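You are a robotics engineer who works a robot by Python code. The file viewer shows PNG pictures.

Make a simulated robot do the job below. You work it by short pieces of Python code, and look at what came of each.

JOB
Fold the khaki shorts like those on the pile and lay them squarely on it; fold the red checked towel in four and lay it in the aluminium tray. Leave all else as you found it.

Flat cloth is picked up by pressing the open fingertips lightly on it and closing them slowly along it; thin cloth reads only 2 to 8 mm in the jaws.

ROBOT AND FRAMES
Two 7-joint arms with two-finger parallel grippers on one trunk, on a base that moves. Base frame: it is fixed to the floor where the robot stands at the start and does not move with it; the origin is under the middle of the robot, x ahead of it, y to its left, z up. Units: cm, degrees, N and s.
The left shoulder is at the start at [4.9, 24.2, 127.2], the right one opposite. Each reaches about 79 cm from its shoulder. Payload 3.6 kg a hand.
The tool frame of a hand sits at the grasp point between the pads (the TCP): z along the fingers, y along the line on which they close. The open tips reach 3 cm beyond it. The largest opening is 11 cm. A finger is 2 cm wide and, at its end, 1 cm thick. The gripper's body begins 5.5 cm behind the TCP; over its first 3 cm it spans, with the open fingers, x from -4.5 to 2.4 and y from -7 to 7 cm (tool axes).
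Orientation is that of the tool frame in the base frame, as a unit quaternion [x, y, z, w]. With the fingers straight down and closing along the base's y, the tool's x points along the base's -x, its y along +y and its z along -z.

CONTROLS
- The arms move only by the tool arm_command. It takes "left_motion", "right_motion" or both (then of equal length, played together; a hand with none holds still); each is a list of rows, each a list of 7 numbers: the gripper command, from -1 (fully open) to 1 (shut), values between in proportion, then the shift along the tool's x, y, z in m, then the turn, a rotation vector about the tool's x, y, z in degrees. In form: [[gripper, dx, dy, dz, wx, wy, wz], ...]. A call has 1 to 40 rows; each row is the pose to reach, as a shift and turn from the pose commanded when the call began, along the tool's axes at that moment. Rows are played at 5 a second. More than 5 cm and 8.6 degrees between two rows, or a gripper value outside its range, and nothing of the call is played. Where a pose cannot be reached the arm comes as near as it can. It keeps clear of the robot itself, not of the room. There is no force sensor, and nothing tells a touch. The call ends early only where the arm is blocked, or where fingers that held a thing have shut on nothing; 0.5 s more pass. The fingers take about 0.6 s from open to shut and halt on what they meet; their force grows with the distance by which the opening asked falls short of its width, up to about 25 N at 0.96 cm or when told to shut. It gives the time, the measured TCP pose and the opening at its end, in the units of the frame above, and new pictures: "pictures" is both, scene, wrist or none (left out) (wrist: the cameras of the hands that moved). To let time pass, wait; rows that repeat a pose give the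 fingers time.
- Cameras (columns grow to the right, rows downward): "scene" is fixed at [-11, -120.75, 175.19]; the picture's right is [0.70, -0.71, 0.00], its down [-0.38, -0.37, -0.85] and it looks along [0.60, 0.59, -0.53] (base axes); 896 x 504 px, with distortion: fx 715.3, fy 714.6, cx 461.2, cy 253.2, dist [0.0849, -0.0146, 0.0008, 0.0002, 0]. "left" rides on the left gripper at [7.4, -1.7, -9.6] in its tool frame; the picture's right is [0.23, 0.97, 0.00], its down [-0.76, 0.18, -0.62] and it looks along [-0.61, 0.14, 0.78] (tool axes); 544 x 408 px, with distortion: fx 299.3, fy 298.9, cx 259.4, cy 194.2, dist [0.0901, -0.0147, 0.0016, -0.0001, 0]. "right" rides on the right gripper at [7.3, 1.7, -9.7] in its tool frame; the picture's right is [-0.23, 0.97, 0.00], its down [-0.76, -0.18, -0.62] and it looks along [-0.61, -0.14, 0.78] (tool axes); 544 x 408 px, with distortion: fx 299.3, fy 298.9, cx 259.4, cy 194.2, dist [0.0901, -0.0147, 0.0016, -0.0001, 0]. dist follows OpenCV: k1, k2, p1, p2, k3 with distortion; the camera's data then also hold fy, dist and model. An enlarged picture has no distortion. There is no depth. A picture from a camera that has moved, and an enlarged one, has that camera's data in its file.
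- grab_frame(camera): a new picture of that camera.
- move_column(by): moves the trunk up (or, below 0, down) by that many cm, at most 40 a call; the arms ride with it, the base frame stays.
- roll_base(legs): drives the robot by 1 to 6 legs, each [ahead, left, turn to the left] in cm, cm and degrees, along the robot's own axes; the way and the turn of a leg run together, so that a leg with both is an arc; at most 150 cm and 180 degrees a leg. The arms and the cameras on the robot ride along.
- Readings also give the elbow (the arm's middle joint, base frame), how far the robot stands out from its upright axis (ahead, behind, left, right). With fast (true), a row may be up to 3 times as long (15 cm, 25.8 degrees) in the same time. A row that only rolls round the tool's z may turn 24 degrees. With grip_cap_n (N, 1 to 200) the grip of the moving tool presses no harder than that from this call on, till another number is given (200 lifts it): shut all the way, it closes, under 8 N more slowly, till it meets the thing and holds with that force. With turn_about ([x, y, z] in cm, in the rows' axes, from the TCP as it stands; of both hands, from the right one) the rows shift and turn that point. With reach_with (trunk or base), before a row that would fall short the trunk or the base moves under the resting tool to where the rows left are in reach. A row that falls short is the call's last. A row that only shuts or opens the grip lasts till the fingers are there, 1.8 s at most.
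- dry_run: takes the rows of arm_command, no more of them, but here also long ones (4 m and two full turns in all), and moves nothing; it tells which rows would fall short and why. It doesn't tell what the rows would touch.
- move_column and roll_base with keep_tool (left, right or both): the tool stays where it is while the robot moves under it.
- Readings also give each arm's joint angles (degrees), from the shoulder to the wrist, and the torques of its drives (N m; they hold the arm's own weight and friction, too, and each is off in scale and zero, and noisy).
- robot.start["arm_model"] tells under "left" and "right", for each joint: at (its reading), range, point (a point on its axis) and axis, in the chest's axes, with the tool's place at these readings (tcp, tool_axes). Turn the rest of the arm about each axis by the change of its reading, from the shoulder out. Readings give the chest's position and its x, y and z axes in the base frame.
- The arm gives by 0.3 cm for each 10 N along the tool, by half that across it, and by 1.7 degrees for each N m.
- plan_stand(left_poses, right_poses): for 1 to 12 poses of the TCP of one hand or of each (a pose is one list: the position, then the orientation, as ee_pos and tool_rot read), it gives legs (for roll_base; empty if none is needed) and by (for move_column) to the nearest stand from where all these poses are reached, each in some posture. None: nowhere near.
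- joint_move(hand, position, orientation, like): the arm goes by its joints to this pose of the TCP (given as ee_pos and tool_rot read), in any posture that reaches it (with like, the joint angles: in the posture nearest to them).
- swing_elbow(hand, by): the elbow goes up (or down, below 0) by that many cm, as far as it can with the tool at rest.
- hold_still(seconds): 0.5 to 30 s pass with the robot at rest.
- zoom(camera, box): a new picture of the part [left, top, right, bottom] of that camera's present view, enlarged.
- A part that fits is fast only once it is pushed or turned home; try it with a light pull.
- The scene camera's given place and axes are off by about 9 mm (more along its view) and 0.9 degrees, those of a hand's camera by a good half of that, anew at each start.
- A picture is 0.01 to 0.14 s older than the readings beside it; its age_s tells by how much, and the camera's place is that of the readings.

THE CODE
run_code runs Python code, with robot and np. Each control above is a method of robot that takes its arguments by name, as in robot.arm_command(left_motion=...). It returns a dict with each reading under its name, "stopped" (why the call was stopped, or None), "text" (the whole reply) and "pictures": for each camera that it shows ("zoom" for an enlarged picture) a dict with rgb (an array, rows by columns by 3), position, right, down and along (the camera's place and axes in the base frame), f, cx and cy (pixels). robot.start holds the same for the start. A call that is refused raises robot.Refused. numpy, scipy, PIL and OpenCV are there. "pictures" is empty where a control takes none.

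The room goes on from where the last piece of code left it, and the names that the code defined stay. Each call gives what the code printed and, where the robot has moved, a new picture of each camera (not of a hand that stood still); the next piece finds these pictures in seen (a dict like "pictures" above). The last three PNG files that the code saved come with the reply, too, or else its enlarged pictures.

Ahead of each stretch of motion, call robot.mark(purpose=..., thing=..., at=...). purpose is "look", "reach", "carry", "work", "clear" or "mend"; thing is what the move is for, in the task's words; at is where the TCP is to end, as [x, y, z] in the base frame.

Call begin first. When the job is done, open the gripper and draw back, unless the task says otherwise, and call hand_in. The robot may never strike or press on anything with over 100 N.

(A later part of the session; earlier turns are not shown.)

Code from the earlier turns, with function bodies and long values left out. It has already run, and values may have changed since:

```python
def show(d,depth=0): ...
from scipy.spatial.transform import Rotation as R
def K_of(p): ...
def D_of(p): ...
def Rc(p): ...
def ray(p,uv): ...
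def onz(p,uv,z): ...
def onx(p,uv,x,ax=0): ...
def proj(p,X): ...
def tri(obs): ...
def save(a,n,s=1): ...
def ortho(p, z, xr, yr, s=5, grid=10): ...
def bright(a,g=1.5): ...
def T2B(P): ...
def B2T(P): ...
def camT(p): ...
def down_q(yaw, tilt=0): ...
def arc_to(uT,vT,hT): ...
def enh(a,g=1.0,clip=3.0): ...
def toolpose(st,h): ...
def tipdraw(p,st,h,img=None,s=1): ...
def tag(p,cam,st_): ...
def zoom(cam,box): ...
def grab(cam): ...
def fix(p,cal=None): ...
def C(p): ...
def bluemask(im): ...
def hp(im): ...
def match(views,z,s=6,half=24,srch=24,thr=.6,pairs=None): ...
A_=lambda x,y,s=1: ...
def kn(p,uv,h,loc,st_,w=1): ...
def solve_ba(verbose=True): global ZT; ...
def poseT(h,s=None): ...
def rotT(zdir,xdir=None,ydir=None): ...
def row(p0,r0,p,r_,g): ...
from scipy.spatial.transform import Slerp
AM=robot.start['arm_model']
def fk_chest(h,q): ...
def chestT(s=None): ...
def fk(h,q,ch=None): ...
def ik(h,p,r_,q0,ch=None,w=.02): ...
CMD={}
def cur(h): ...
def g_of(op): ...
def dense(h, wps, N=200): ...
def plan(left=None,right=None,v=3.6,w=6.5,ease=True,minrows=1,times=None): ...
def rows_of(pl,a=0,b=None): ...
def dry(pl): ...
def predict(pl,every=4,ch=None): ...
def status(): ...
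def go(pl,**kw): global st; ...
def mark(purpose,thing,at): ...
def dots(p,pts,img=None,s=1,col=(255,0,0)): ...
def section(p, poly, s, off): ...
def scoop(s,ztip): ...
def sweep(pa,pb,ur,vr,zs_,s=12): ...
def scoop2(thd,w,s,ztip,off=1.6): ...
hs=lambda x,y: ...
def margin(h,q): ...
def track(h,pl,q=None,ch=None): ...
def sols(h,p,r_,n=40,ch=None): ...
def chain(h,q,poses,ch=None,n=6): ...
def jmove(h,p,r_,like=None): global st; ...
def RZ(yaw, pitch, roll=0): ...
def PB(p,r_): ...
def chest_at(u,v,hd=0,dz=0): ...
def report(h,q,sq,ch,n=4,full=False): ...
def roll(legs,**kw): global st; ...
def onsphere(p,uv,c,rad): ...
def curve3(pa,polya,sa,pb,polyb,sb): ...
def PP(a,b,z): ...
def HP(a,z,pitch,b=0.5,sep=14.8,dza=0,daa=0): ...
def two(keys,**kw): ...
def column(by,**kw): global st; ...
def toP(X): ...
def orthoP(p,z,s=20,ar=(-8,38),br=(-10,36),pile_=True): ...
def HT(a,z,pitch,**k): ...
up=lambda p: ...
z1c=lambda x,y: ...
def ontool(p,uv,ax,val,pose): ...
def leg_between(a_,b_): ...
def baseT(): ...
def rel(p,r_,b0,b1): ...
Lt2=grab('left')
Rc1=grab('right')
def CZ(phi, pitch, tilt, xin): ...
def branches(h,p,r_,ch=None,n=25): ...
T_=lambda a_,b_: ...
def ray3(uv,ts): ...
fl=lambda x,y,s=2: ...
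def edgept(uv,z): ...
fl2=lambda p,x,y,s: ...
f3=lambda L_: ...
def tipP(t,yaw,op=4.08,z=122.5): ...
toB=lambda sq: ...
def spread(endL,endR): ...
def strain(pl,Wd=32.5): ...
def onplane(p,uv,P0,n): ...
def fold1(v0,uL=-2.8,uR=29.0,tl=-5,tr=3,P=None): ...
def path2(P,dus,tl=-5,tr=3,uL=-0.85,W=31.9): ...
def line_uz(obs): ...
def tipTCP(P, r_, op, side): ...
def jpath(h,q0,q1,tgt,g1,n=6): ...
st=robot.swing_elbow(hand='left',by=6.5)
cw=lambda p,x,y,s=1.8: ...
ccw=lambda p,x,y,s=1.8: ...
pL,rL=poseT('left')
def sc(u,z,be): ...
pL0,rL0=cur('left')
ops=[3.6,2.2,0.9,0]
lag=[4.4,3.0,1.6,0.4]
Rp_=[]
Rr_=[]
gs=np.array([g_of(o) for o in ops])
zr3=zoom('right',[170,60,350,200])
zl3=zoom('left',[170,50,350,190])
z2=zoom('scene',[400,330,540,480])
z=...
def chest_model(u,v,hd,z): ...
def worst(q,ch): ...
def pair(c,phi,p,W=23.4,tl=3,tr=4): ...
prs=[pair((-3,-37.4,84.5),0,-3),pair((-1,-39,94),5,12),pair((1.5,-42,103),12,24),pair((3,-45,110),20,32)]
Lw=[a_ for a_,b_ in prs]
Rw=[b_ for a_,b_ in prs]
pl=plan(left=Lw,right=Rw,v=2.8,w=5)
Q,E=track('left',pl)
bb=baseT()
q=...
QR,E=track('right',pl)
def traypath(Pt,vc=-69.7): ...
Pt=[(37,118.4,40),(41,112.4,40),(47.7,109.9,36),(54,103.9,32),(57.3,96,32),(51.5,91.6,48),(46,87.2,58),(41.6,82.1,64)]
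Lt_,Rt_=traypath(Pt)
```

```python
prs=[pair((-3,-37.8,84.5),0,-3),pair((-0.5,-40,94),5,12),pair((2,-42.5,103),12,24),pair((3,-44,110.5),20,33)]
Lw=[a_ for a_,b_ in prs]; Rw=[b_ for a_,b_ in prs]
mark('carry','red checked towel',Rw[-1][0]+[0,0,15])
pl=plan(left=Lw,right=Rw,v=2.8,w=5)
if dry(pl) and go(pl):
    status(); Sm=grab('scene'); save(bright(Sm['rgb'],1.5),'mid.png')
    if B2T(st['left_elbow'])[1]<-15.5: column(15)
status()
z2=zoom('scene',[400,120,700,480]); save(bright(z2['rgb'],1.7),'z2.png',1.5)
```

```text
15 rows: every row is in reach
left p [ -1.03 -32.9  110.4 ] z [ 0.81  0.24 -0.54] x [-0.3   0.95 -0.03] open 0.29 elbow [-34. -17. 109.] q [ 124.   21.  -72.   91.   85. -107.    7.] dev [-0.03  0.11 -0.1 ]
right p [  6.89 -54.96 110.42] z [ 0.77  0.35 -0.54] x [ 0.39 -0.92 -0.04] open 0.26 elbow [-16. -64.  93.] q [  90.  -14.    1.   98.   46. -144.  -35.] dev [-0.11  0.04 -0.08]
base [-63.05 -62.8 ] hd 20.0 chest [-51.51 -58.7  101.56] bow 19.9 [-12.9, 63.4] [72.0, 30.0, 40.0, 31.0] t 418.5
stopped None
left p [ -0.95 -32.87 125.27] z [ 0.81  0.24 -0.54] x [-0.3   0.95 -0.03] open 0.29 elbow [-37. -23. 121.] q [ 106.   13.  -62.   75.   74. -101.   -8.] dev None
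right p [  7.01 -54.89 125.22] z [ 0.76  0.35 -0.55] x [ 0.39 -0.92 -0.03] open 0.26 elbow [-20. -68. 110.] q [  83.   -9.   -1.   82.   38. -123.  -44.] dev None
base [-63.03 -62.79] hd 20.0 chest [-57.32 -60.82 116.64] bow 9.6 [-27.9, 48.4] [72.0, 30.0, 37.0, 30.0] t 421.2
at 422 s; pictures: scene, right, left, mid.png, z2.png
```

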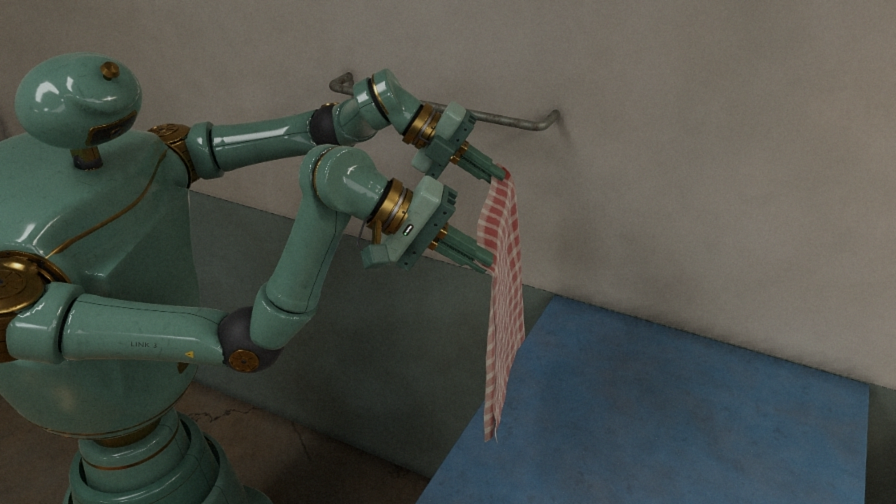

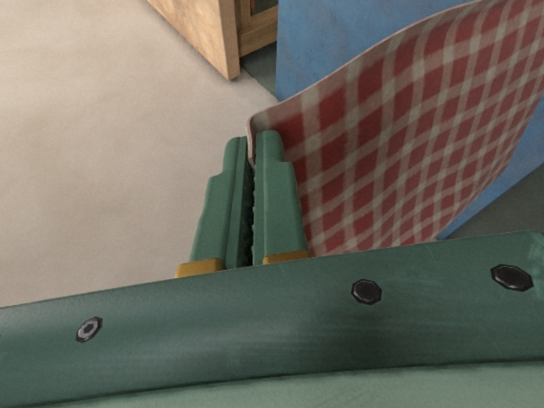

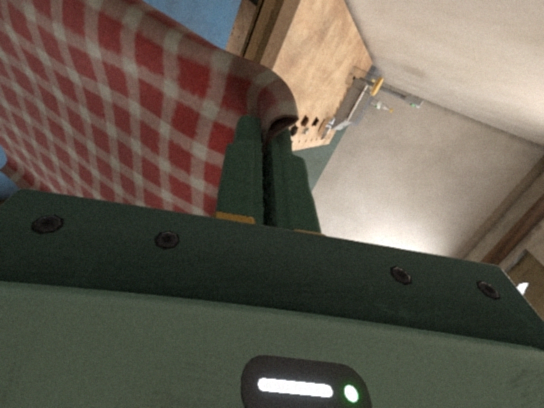

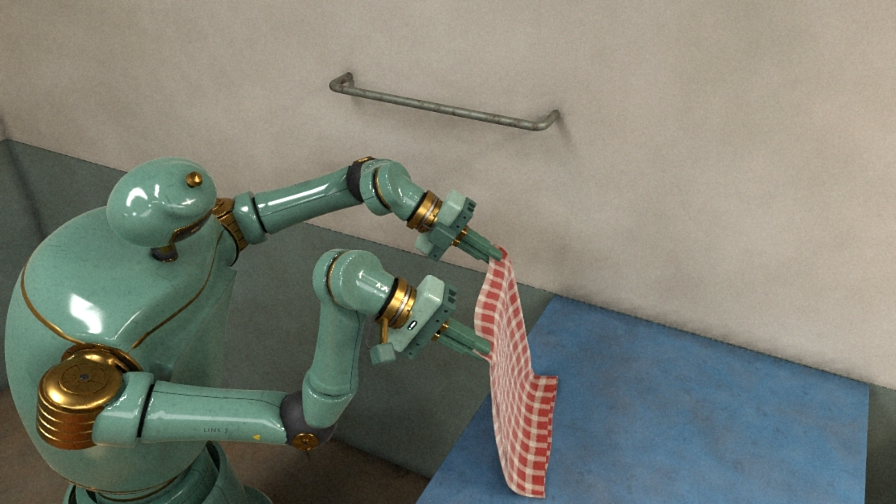

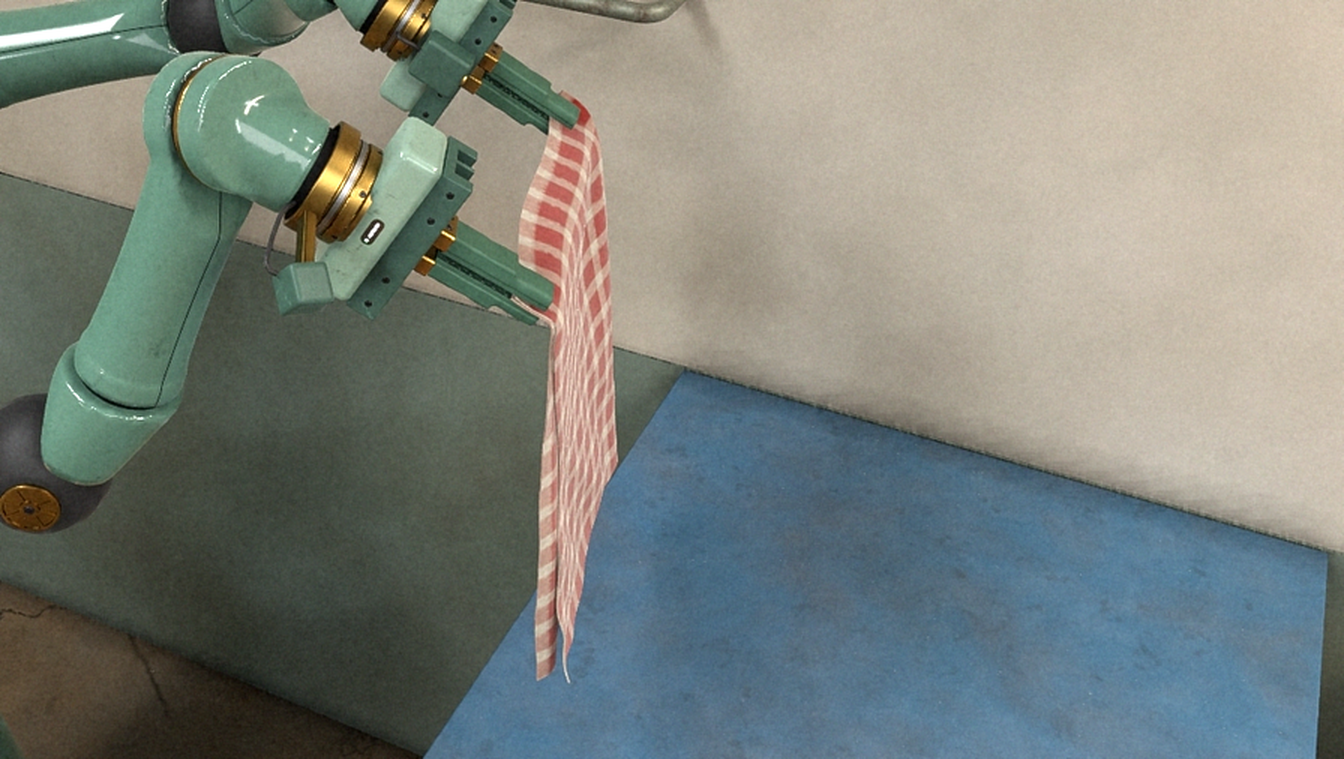

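```python
status()
import inspect
p=grab('scene'); save(p['rgb'],'s.png',1)
p=grab('left'); save(p['rgb'],'l.png',1.5)
p=grab('right'); save(p['rgb'],'r.png',1.5)
```

```text
left p [ -0.95 -32.87 125.27] z [ 0.81  0.24 -0.54] x [-0.3   0.95 -0.03] open 0.29 elbow [-37. -23. 121.] q [ 106.   13.  -62.   75.   74. -101.   -8.] dev None
right p [  7.01 -54.89 125.22] z [ 0.76  0.35 -0.55] x [ 0.39 -0.92 -0.03] open 0.26 elbow [-20. -68. 110.] q [  83.   -9.   -1.   82.   38. -123.  -44.] dev None
base [-63.03 -62.79] hd 20.0 chest [-57.32 -60.82 116.64] bow 9.6 [-27.9, 48.4] [72.0, 30.0, 37.0, 30.0] t 421.2
at 427 s; pictures: s.png, l.png, r.png
```

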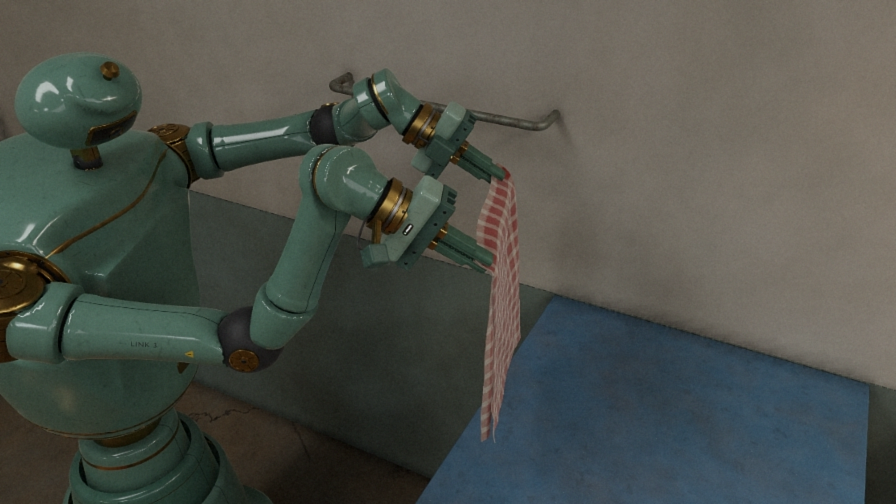

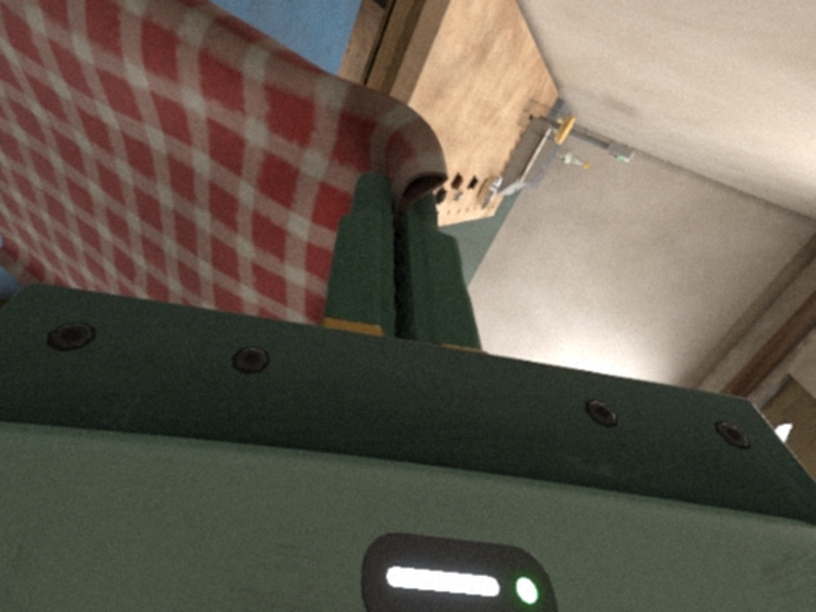

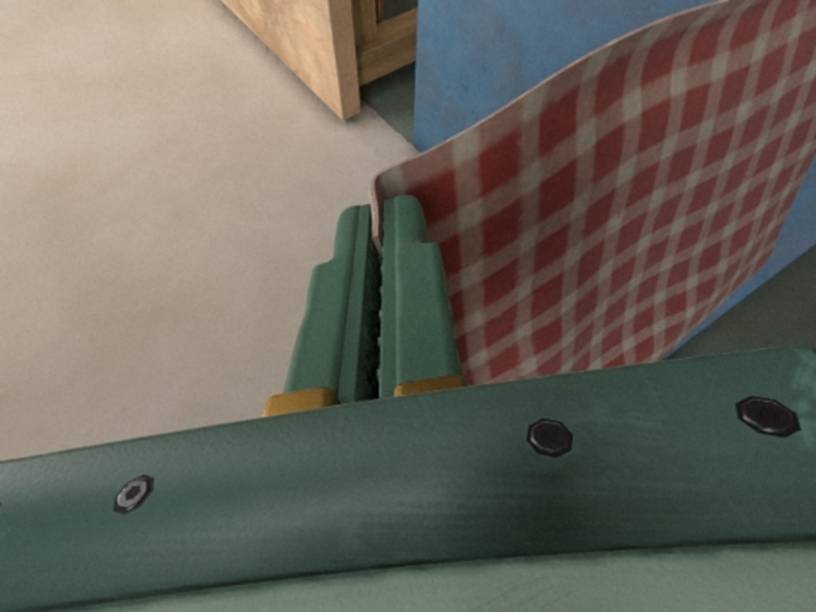

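```python
print(arc_to(-26,-67.5,0))
```

```text
[35.83557310332006, -11.121136035684954, -20.0]
at 427 s; pictures: none, as the robot has not moved
```

```python
ch=chest_model(-26,-67.5,0,116.6)
Pt=[(37,118.4,40),(37.5,114.4,40),(41,112.4,40),(47.7,109.9,36),(54,103.9,32),(57.3,96,32),(51.5,91.6,48),(46,87.2,58),(42.3,83.1,62),(41.6,82.1,64)]
Lw,Rw=traypath(Pt)
b0=(-63.03,-62.79,20.0); b1=(-26,-67.5,0)
for h,W_ in (('left',Lw),('right',Rw)):
    p0,r0=poseT(h); p0,r0=rel(p0,r0,b0,b1); print(h,p0.round(1))
    q=np.array(st[h+'_joint angles'])
    prev=(p0,r0)
    for p,r_,g in W_:
        for t in np.linspace(0,1,5)[1:]:
            pp=prev[0]*(1-t)+p*t; rr=Slerp([0,1],R.concatenate([prev[1],r_]))(t)
            q,e,ea=ik(h,pp,rr,q,ch,w=.01)
        prev=(p,r_)
        pts=fk(h,q,ch)[2]
        print('  ',p.round(1),q.round(),'elb',pts[3].round(),'wrist',pts[5].round(),'err %.1f %.1f'%(e,ea),'mg %.0f'%margin(h,q))
print(AM['right']['range'])
```

```text
left [ 42.6 -60.6 125.3]
   [ 34.7 -58.  120.3] [ 104.   25.  -65.   99.   90. -115.   11.] elb [ 11. -33. 120.] wrist [ 20. -57. 133.] err 0.0 0.0 mg 45
   [ 35.2 -58.  116.3] [  99.   26.  -67.  101.   84. -112.   10.] elb [ 11. -32. 117.] wrist [ 21. -57. 129.] err 0.0 0.0 mg 43
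   [ 38.7 -58.  114.3] [  97.   24.  -67.   94.   77. -105.    3.] elb [ 12. -33. 116.] wrist [ 24. -57. 127.] err 0.0 0.0 mg 47
   [ 45.3 -58.  111.7] [ 94.  19. -68.  79.  64. -88. -10.] elb [ 13. -36. 114.] wrist [ 30. -57. 123.] err 0.0 0.0 mg 42
   [ 51.5 -58.  105.5] [ 90.  13. -72.  60.  50. -66. -19.] elb [ 13. -39. 112.] wrist [ 35. -57. 116.] err 0.0 0.0 mg 36
   [ 54.8 -58.   97.6] [ 87.   4. -76.  37.  44. -46. -28.] elb [ 13. -44. 110.] wrist [ 39. -57. 108.] err 0.0 0.0 mg 27
   [ 49.5 -58.   93.8] [ 84.   9. -73.  50.  60. -67. -27.] elb [ 13. -41. 109.] wrist [ 37. -57. 108.] err 0.0 0.0 mg 32
   [ 44.4 -58.   89.7] [ 80.  13. -73.  60.  68. -78. -21.] elb [ 12. -39. 107.] wrist [ 34. -57. 106.] err 0.0 0.0 mg 36
   [ 40.9 -58.   85.7] [ 76.  16. -75.  66.  69. -80. -16.] elb [ 11. -37. 105.] wrist [ 32. -57. 103.] err 0.0 0.0 mg 39
   [ 40.3 -58.   84.8] [ 75.  16. -75.  66.  70. -81. -16.] elb [ 11. -38. 104.] wrist [ 32. -57. 102.] err 0.0 0.0 mg 39
right [ 42.5 -84.  125.2]
   [ 34.7 -81.4 120.3] [  73.  -23.    4.  102.   40. -150.  -36.] elb [  9. -80. 106.] wrist [ 20. -83. 133.] err 0.0 0.0 mg 0
   [ 35.2 -81.4 116.3] [  66.  -19.   -0.  105.   40. -143.  -37.] elb [  8. -81. 102.] wrist [ 21. -83. 129.] err 0.0 0.0 mg 4
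   [ 38.7 -81.4 114.3] [  66.  -13.   -4.   97.   39. -131.  -39.] elb [  9. -84. 102.] wrist [ 24. -83. 127.] err 0.0 0.0 mg 10
   [ 45.3 -81.4 111.7] [  68.   -5.  -11.   83.   33. -105.  -46.] elb [ 10. -88. 102.] wrist [ 30. -83. 123.] err 0.0 0.0 mg 18
   [ 51.5 -81.4 105.5] [ 69.  -1. -17.  64.  25. -77. -53.] elb [ 10. -90. 103.] wrist [ 35. -83. 116.] err 0.0 0.0 mg 22
   [ 54.8 -81.4  97.6] [ 71.  -1. -22.  44.  20. -54. -57.] elb [ 11. -90. 104.] wrist [ 39. -83. 108.] err 0.0 0.0 mg 22
   [ 49.5 -81.4  93.8] [ 66.  -2. -16.  55.  29. -80. -53.] elb [ 10. -90. 101.] wrist [ 37. -83. 108.] err 0.0 0.0 mg 21
   [ 44.4 -81.4  89.7] [ 58.  -3. -13.  64.  33. -96. -48.] elb [  7. -89.  98.] wrist [ 34. -83. 106.] err 0.0 0.0 mg 20
   [ 40.9 -81.4  85.7] [  51.   -3.  -12.   70.   34. -100.  -47.] elb [  5. -89.  95.] wrist [ 32. -83. 102.] err 0.0 0.0 mg 20
   [ 40.3 -81.4  84.8] [  50.   -4.  -12.   70.   35. -101.  -46.] elb [  5. -89.  95.] wrist [ 32. -83. 102.] err 0.0 0.0 mg 19
[[-66.0, 170.0], [-23.0, 147.0], [-147.0, 147.0], [2.0, 144.0], [-164.0, 164.0], [-164.0, 164.0], [-172.0, 172.0]]
at 427 s; pictures: none, as the robot has not moved
```

```python
mark('carry','red checked towel',[42.5,-84,125.2])
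st=robot.swing_elbow(hand='right',by=12); CMD.clear(); print(st['stopped']); status()
```

```text
None
left p [ -1.07 -32.92 125.42] z [ 0.81  0.23 -0.54] x [-0.3   0.95 -0.03] open 0.29 elbow [-37. -23. 122.] q [ 106.   13.  -63.   75.   74. -101.   -8.] dev None
right p [  6.83 -54.93 125.43] z [ 0.76  0.35 -0.54] x [ 0.39 -0.92 -0.03] open 0.26 elbow [-17. -86. 123.] q [110.  30. -70.  82.  82. -92. -14.] dev None
base [-63.05 -62.8 ] hd 20.0 chest [-57.45 -60.86 116.72] bow 9.5 [-27.9, 48.4] [72.0, 30.0, 37.0, 45.0] t 429.0
at 429 s; pictures: scene
```

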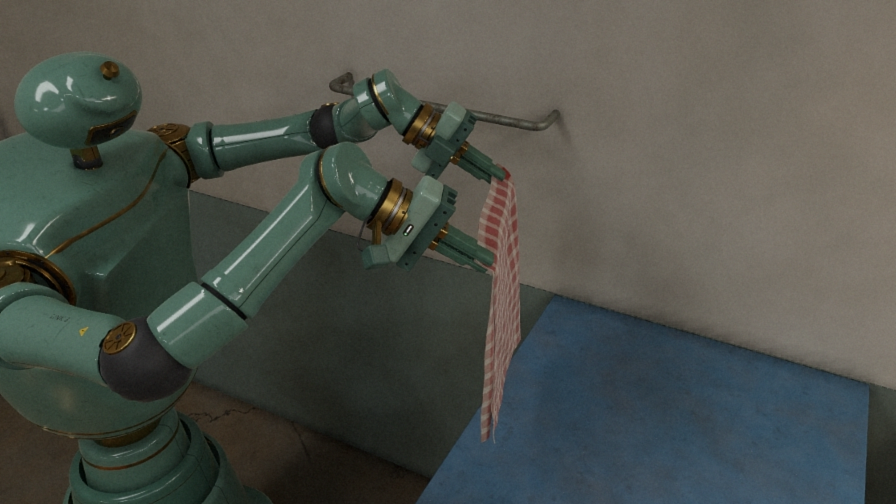

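```python
roll([arc_to(-26,-67.5,0)]); status()
```

```text
stopped None
left p [ 41.79 -61.65 125.39] z [ 0.84 -0.06 -0.54] x [ 0.05  1.   -0.03] open 0.29 elbow [ 12. -39. 122.] q [ 106.   13.  -62.   75.   74. -101.   -8.] dev None
right p [ 41.53 -85.12 125.4 ] z [ 0.84  0.06 -0.54] x [ 0.05 -1.   -0.04] open 0.26 elbow [   9. -106.  123.] q [110.  30. -70.  82.  82. -92. -15.] dev None
base [-26.7  -68.26] hd -0.2 chest [-20.78 -68.05 116.69] bow 9.6 [-28.0, 48.3] [72.0, 31.0, 37.0, 45.0] t 435.7
at 436 s; pictures: scene, right, left
```

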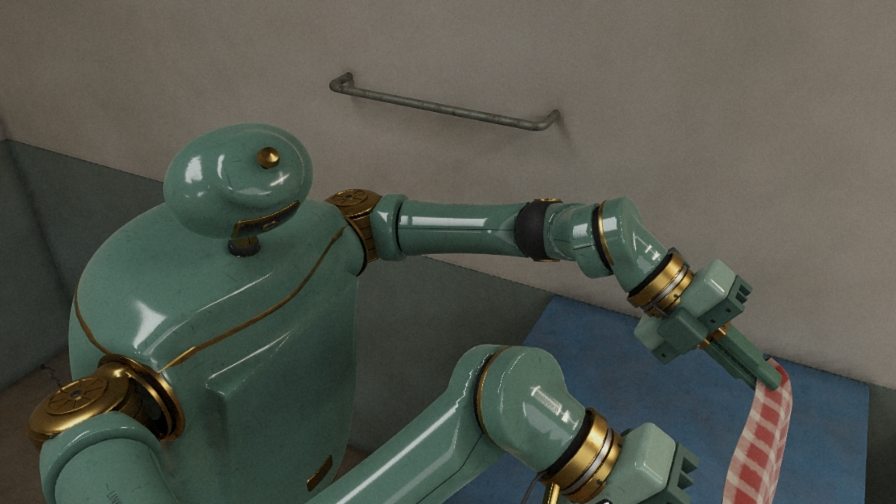

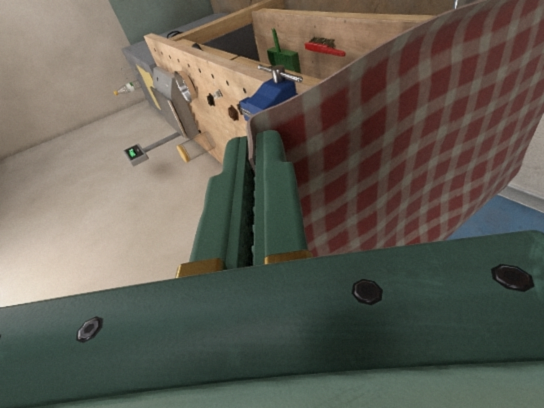

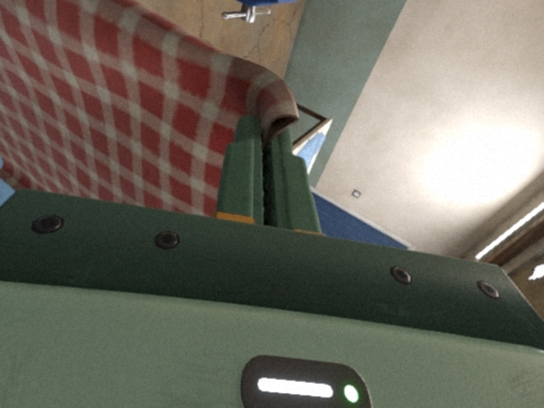

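```python
cs=C(seen['scene'])
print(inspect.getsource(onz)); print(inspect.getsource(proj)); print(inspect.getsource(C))
f20=np.array([np.cos(np.radians(20)),np.sin(np.radians(20)),0]); l20=np.array([-f20[1],f20[0],0])
tipR=np.array([6.83,-54.93,125.43])+3*np.array([.76,.35,-.54])
tipL=np.array([-1.07,-32.92,125.42])+3*np.array([.81,.23,-.54])
print(proj(cs,[tipR,tipL]))
for z in (89.5,90.7,92):
    P=onz(cs,[(482,441),(495,441)],z)
    print(z,[(round((p-tipR)@f20,1),round((p-tipR)@l20,1)) for p in P])
pL,rL=poseT('left'); print(proj(cs,[pL,pL+rL.apply([0,0,3])]))
z=zoom('scene',[720,320,840,410]); save(z['rgb'],'z.png',1)
```

```text
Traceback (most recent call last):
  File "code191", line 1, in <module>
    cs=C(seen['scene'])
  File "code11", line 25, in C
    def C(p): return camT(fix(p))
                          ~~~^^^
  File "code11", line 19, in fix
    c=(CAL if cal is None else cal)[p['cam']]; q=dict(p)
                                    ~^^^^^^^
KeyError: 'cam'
at 436 s; pictures: none, as the robot has not moved
```

```python
ps=grab('scene'); cs=C(ps)
f20=np.array([np.cos(np.radians(20)),np.sin(np.radians(20)),0]); l20=np.array([-f20[1],f20[0],0])
tipR=np.array([6.83,-54.93,125.43])+3*np.array([.76,.35,-.54])
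tipL=np.array([-1.07,-32.92,125.42])+3*np.array([.81,.23,-.54])
print(proj(cs,[tipR,tipL]))
for z in (89.5,90.7,92):
    P=onz(cs,[(482,441),(495,441)],z)
    print(z,[(round((p-tipR)@f20,1),round((p-tipR)@l20,1)) for p in P])
pL,rL=poseT('left'); print(proj(cs,[pL,pL+rL.apply([0,0,3])]))
z=zoom('scene',[720,320,840,410]); save(z['rgb'],'z.png',1)
```

```text
[[489.61 261.07]
 [503.74 179.23]]
89.5 [(np.float64(-0.8), np.float64(0.9)), (np.float64(1.2), np.float64(1.2))]
90.7 [(np.float64(-0.7), np.float64(-0.1)), (np.float64(1.2), np.float64(0.1))]
92 [(np.float64(-0.6), np.float64(-1.3)), (np.float64(1.3), np.float64(-1.1))]
[[752.78 367.43]
 [776.19 388.85]]
at 437 s; pictures: z.png
```

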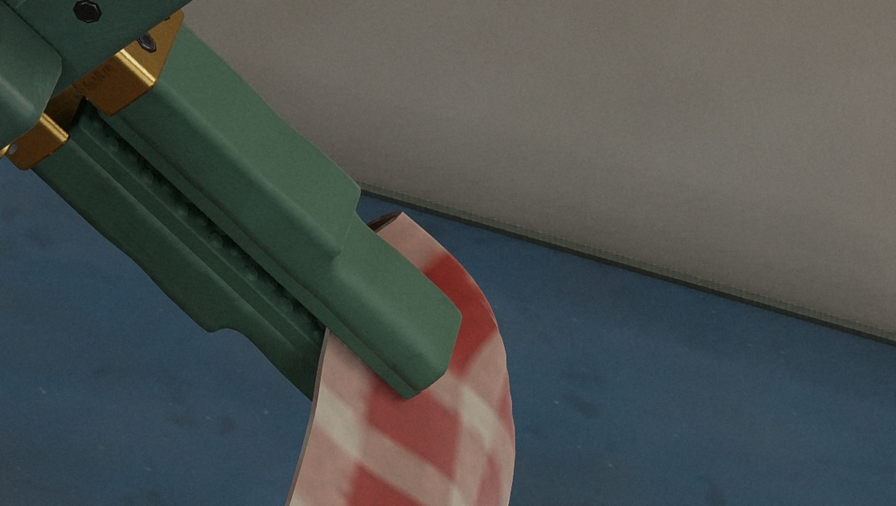

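```python
mark('carry','red checked towel',[35.8,-81.4,120.8])
Lw,Rw=traypath([(37.8,118.6,48)])
pl=plan(left=Lw,right=Rw,minrows=10)
if dry(pl): go(pl)
status()
pL=grab('left'); pR=grab('right')
save(pL['rgb'],'l.png',1.6); save(pR['rgb'],'r.png',1.6)
```

```text
10 rows: every row is in reach
left p [ 35.8  -58.02 120.84] z [ 0.67 -0.05 -0.74] x [ 0.04  1.   -0.04] open 0.29 elbow [ 11. -35. 121.] q [ 105.   22.  -63.   87.   97. -118.    5.] dev [ 0.01 -0.02  0.01]
right p [ 35.73 -81.37 120.81] z [ 0.67  0.07 -0.74] x [ 0.04 -1.   -0.05] open 0.26 elbow [   9. -105.  123.] q [ 112.   29.  -73.   89.  100. -106.   -1.] dev [-0.06  0.03 -0.02]
base [-26.71 -68.24] hd -0.2 chest [-20.82 -68.04 116.7 ] bow 9.6 [-28.0, 48.3] [66.0, 31.0, 41.0, 44.0] t 439.2
at 440 s; pictures: scene, right, left, l.png, r.png
```

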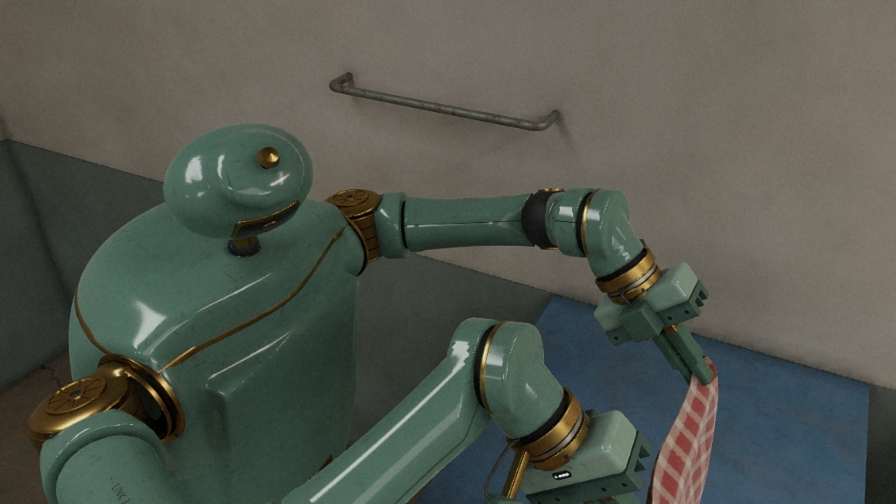

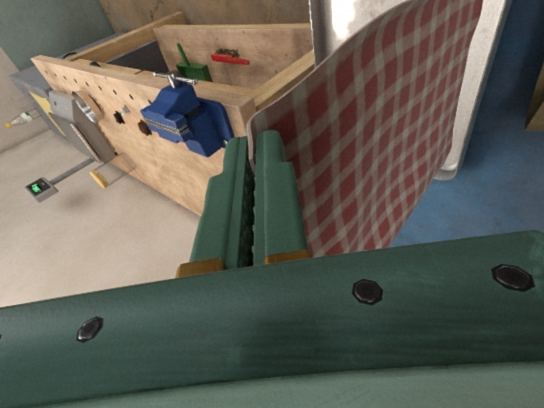

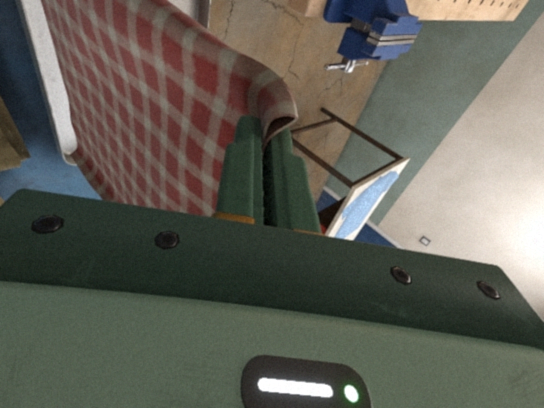

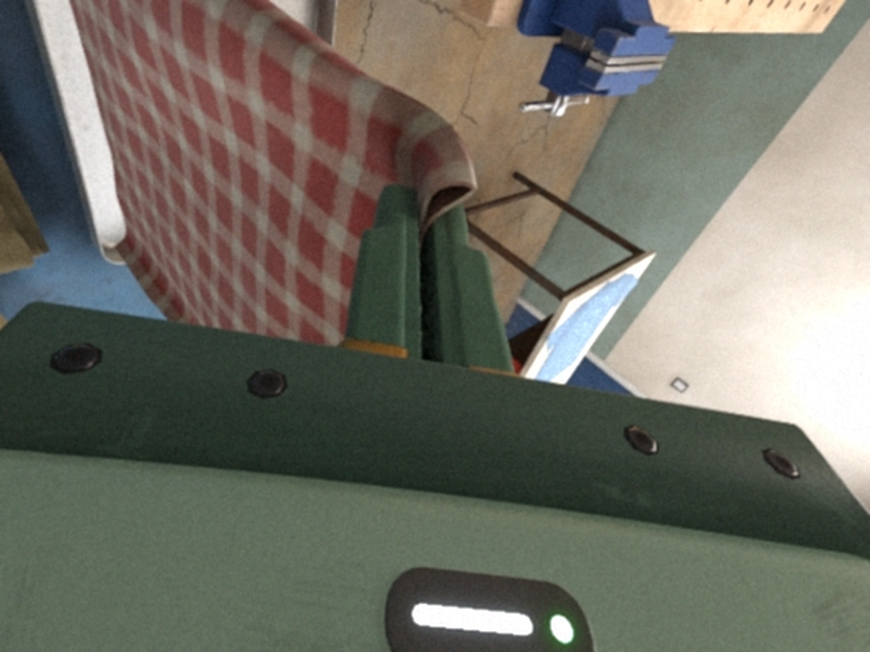

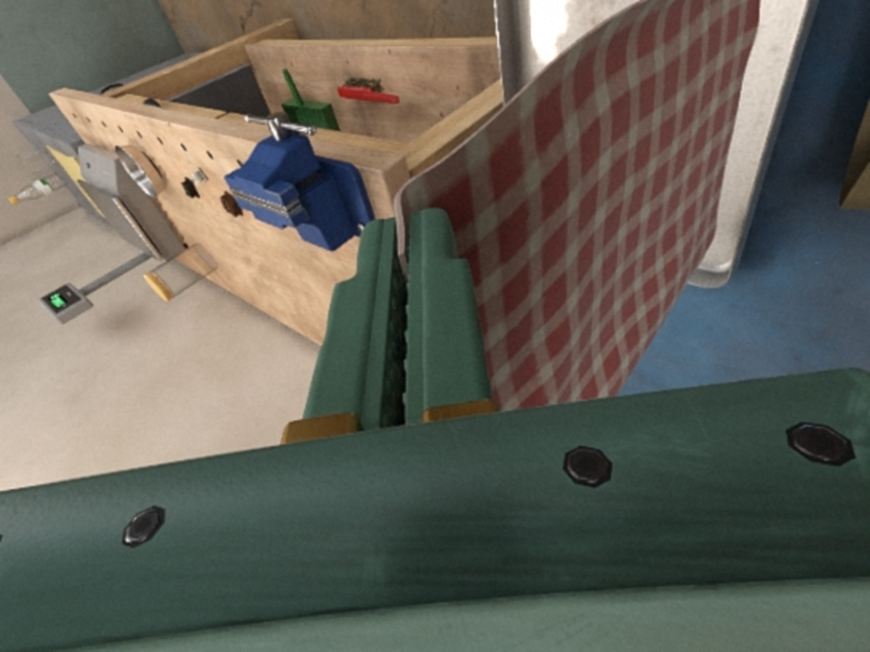

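```python
zl=zoom('left',[0,0,240,180]); zr=zoom('right',[304,10,544,190])
save(zl['rgb'],'zl.png',1.6); save(zr['rgb'],'zr.png',1.6)
print(zl['rgb'].shape)
cl,cr=C(pL),C(pR)
rim=[(35.9,-85.8,83.6),(35.9,-69,83.6),(35.9,-52.5,83.6),(59.3,-52.5,83.6),(59.3,-69,83.6),(59.3,-85.8,83.6)]
print((proj(cl,rim)*1.6).round(),(proj(cr,rim)*1.6).round())
print('L rim',onz(cl,np.array([(33,0),(65,140),(100,250),(110,262),(338,0),(333,45)])/1.6,83.6).round(1))
print('R rim',onz(cr,np.array([(818,0),(775,140),(730,278),(715,287),(690,284),(495,0),(503,100)])/1.6,83.6).round(1))
print('L edge',onz(cl,np.array([(75,0),(95,90),(116,180),(127,235),(118,248)])/1.6,85.6).round(1))
print('R edge',onz(cr,np.array([(760,0),(757,35),(735,130),(718,200),(712,240)])/1.6,85.6).round(1))
```

```text
(410, 544, 3)
[[ 101.  270.]
 [  51.   90.]
 [ -54. -266.]
 [ 344. -138.]
 [ 325.   84.]
 [ 312.  221.]] [[ 891. -226.]
 [ 783.  121.]
 [ 734.  291.]
 [ 521.  237.]
 [ 509.  106.]
 [ 491. -113.]]
L rim [[ 36.4 -63.4  83.6]
 [ 35.9 -72.8  83.6]
 [ 36.3 -83.5  83.6]
 [ 36.8 -85.1  83.6]
 [ 59.9 -61.6  83.6]
 [ 59.8 -65.3  83.6]]
R rim [[ 36.  -76.5  83.6]
 [ 36.1 -67.5  83.6]
 [ 36.4 -53.9  83.6]
 [ 37.4 -52.4  83.6]
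 [ 39.6 -52.   83.6]
 [ 59.9 -78.4  83.6]
 [ 60.  -69.6  83.6]]
L edge [[ 38.2 -62.6  85.6]
 [ 38.1 -68.2  85.6]
 [ 38.2 -75.4  85.6]
 [ 38.1 -81.   85.6]
 [ 37.2 -82.2  85.6]]
R edge [[ 38.6 -77.4  85.6]
 [ 38.3 -75.4  85.6]
 [ 38.2 -69.1  85.6]
 [ 38.3 -63.2  85.6]
 [ 38.1 -59.2  85.6]]
at 440 s; pictures: zl.png, zr.png
```

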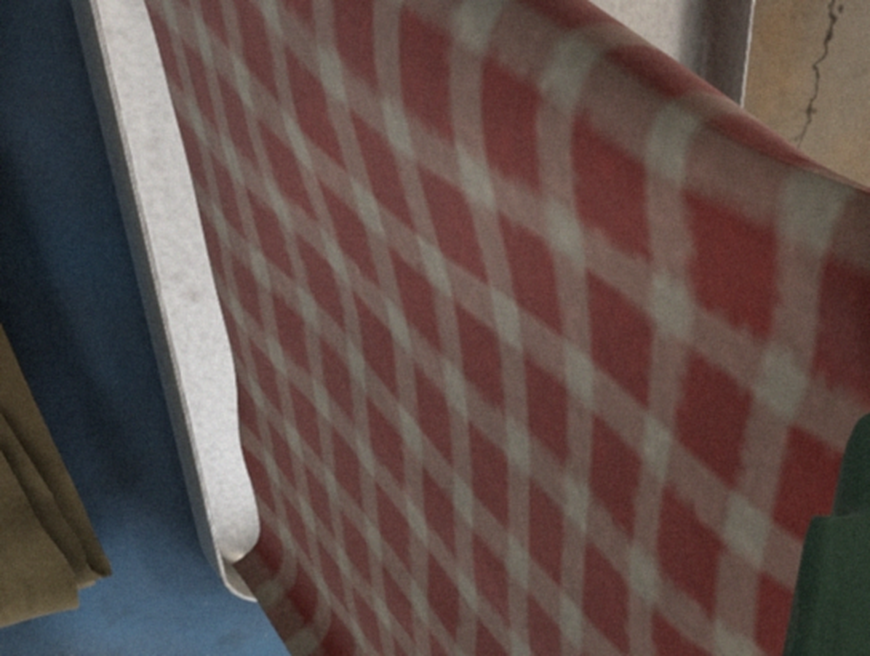

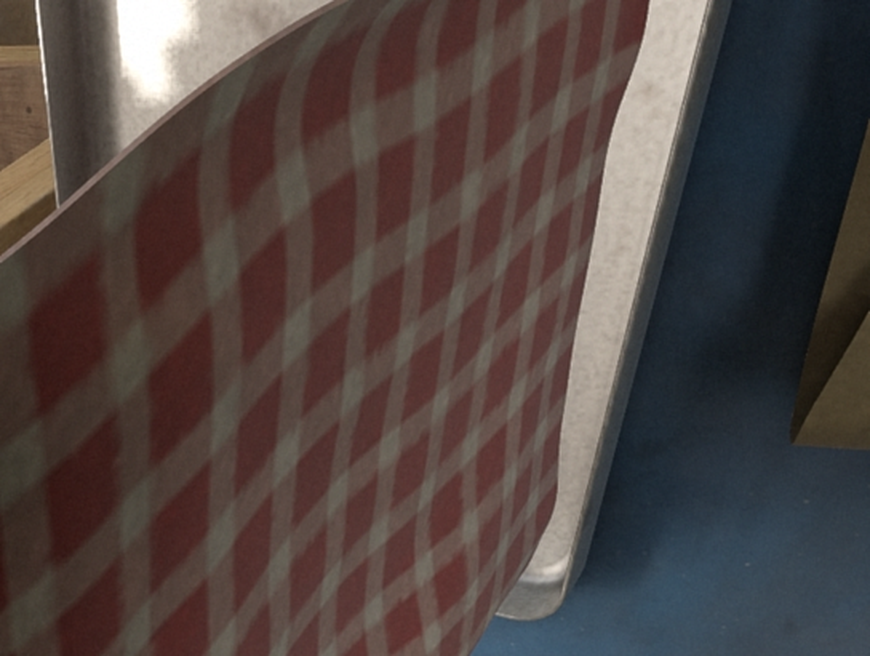

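```python
mark('work','red checked towel',[45.4,-81.2,112])
Lw,Rw=traypath([(37.5,114.6,50),(41,112.4,53),(47.0,109.5,58)],vc=-69.5)
pl=plan(left=Lw,right=Rw,v=2.6)
for p_,q_ in zip(pl['right'][0],pl['right'][1]): print((p_+q_.apply([0,0,3])).round(1))
predict(pl,every=20)
if dry(pl): go(pl)
status()
pL=grab('left'); pR=grab('right')
zl=zoom('left',[0,0,272,204]); zr=zoom('right',[272,0,544,204])
save(zl['rgb'],'zl.png',1.6); save(zr['rgb'],'zr.png',1.6)
```

```text
[ 37.7 -81.1 117.6]
[ 37.5 -81.  115.7]
[ 37.9 -81.  113.9]
[ 40.4 -81.  112.7]
[ 42.5 -81.  111.6]
[ 44.6 -81.  110.5]
[ 46.2 -81.  109.8]
[ 47.  -81.  109.5]
left 0 [ 104.   23.  -63.   88.   97. -118.    5.] elbow [ 11. -35. 120.] err 0.0 0.0
left 7 [ 101.    9.  -63.   50.   87. -102.  -23.] elbow [ 13. -42. 118.] err 0.0 0.0
right 0 [ 111.   29.  -74.   90.   99. -105.   -1.] elbow [   9. -105.  123.] err 0.0 0.0
right 7 [104.  13. -73.  52.  95. -95. -26.] elbow [ 12. -97. 120.] err 0.0 0.0
8 rows: every row is in reach
left p [ 45.39 -57.83 112.06] z [ 0.53 -0.05 -0.85] x [ 0.03  1.   -0.04] open 0.29 elbow [ 12. -42. 118.] q [ 100.    9.  -62.   51.   86. -102.  -23.] dev [-0.02 -0.03  0.02]
right p [ 45.37 -81.14 111.98] z [ 0.53  0.07 -0.84] x [ 0.04 -1.   -0.06] open 0.26 elbow [ 12. -97. 120.] q [104.  14. -72.  52.  94. -95. -26.] dev [-0.04  0.06 -0.06]
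base [-26.71 -68.24] hd -0.2 chest [-20.81 -68.04 116.7 ] bow 9.6 [-28.0, 48.3] [75.0, 31.0, 34.0, 36.0] t 442.4
at 443 s; pictures: scene, right, left, zl.png, zr.png
```

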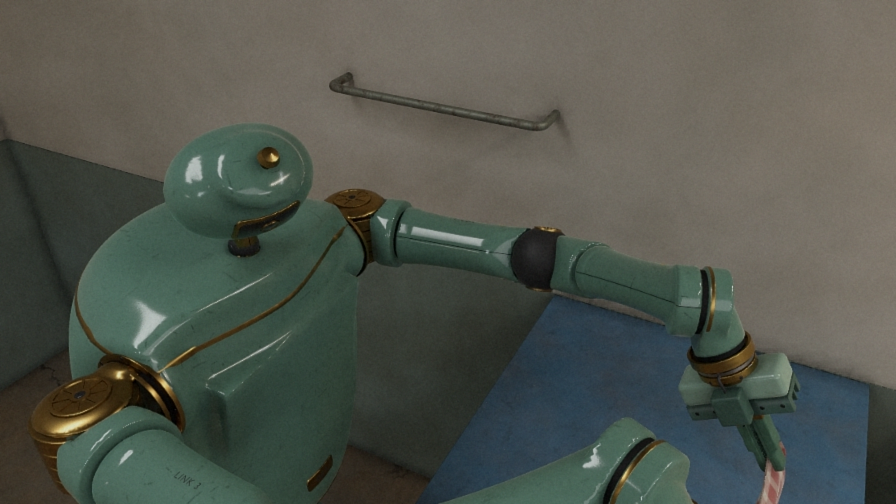

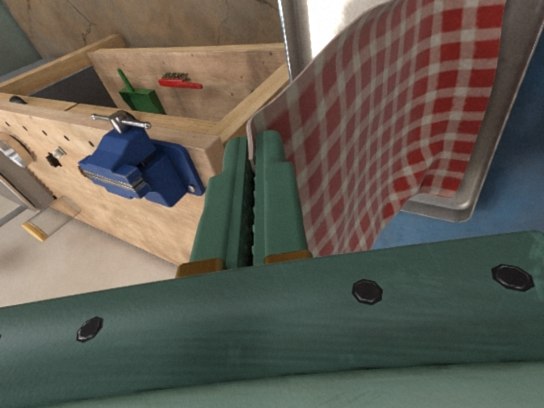

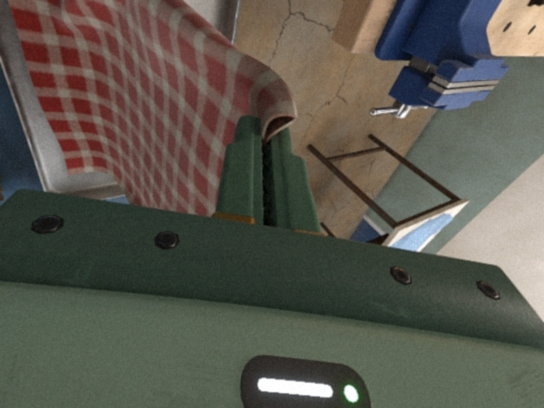

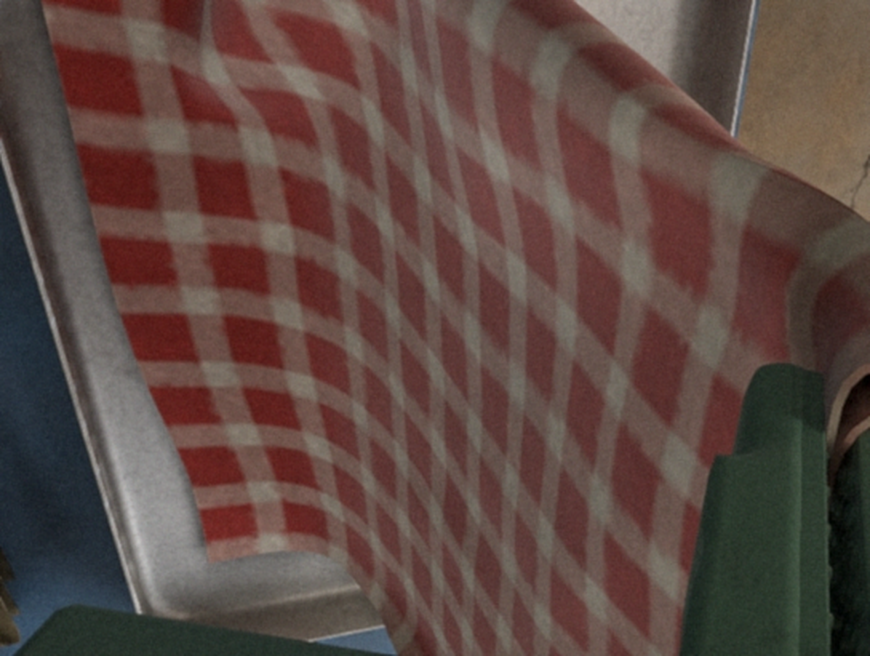

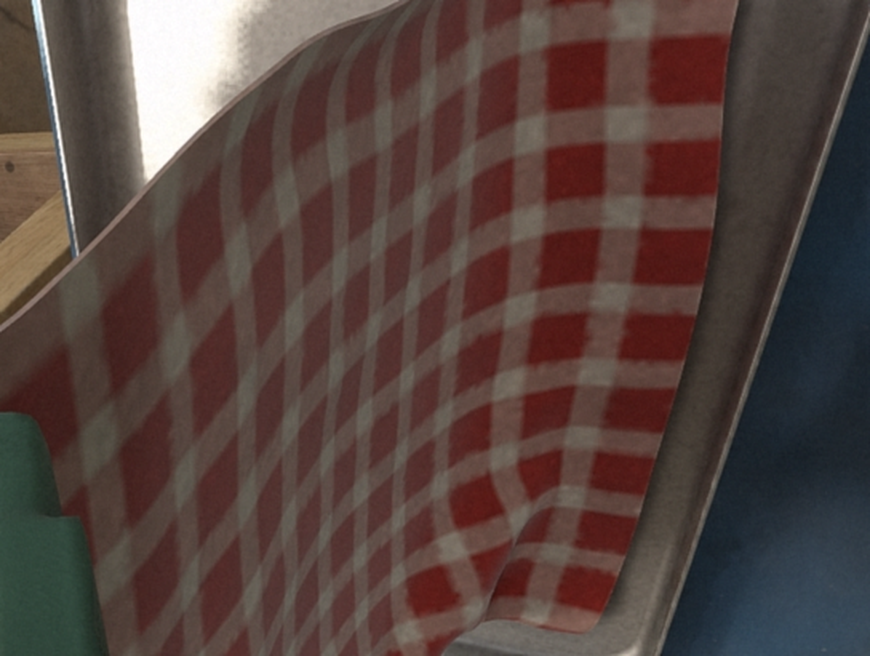

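```python
a=ortho(C(pL),80.9,(33,50),(-88,-50),16,True); b=ortho(C(pR),80.9,(33,50),(-88,-50),16,True)
print(np.array(a).shape)
save(np.concatenate([np.array(a),np.array(b)],axis=0 if np.array(a).shape[1]>np.array(a).shape[0] else 1),'o.png',1.3)
z1=zoom('left',[50,135,150,210]); z2=zoom('right',[385,140,485,215])
save(bright(z1['rgb']),'zl.png',1.6); save(bright(z2['rgb']),'zr.png',1.6)
```

```text
(272, 608, 3)
at 443 s; pictures: o.png, zl.png, zr.png
```

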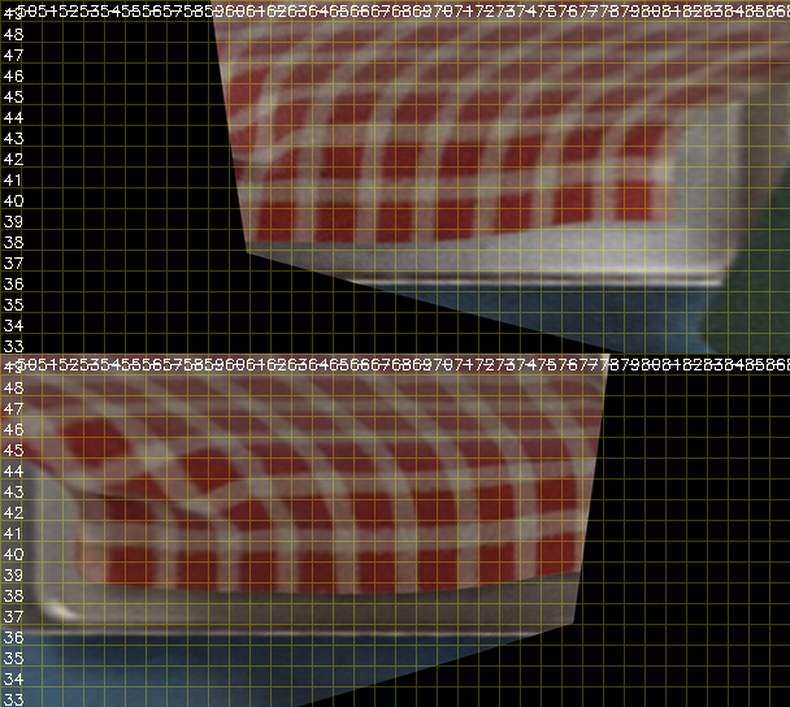

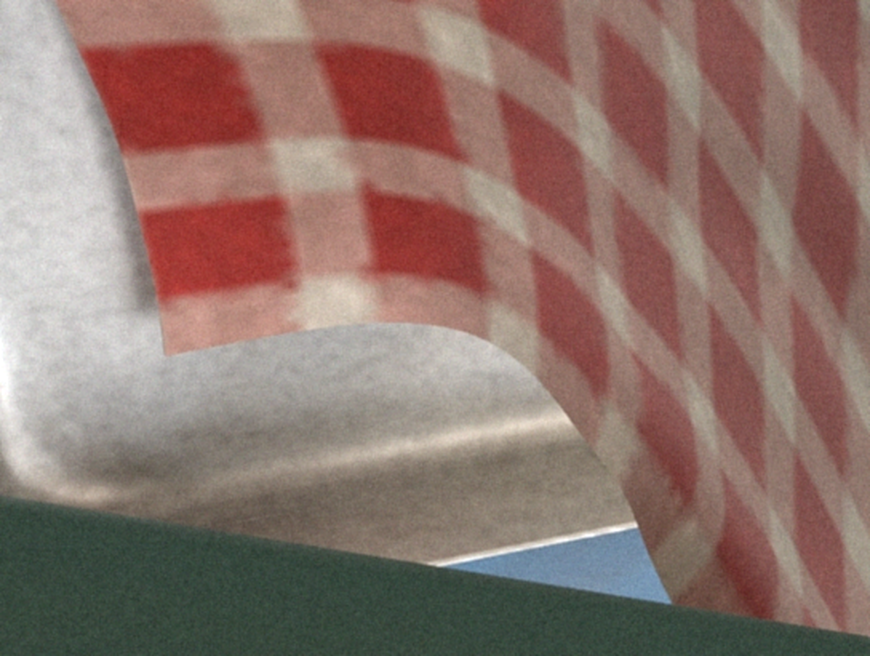

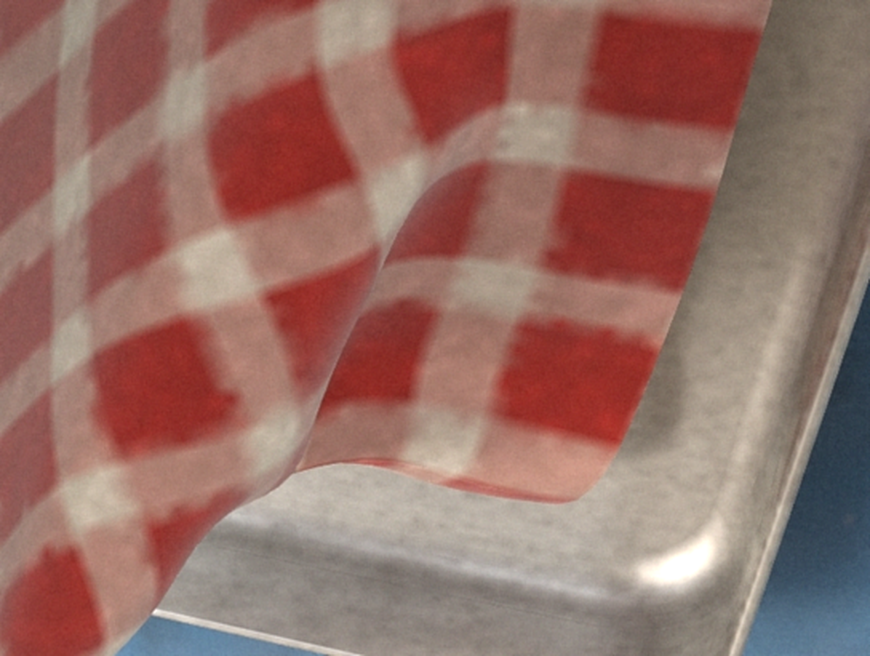

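```python
zl=zoom('left',[0,0,160,120]); zr=zoom('right',[384,20,544,140])
def O(p,z,ur=(35,48),vr=(-80,-58),s=36): return ortho(C(p),z,ur,vr,s,2)
a=O(zl,80.9); b=O(zr,80.9)
save(np.concatenate([enh(a),enh(b)],axis=0),'o.png',1)
print(C(zl)['position'],C(zr)['position'])
```

```text
Traceback (most recent call last):
  File "code197", line 2, in O
    def O(p,z,ur=(35,48),vr=(-80,-58),s=36): return ortho(C(p),z,ur,vr,s,2)
                                                          ~^^^
  File "code11", line 25, in C
    def C(p): return camT(fix(p))
                     ~~~~^^^^^^^^
  File "code4", line 7, in camT
    q=dict(p); q['position']=B2T(p['position'])
                             ~~~^^^^^^^^^^^^^^^
  File "code4", line 5, in B2T
    def B2T(P): return (np.array(P,float)-O)@RT
                        ~~~~~~~~~~~~~~~~~^~
TypeError: unsupported operand type(s) for -: 'float' and 'function'
at 443 s; pictures: 636_zoom.png, 637_zoom.png
```

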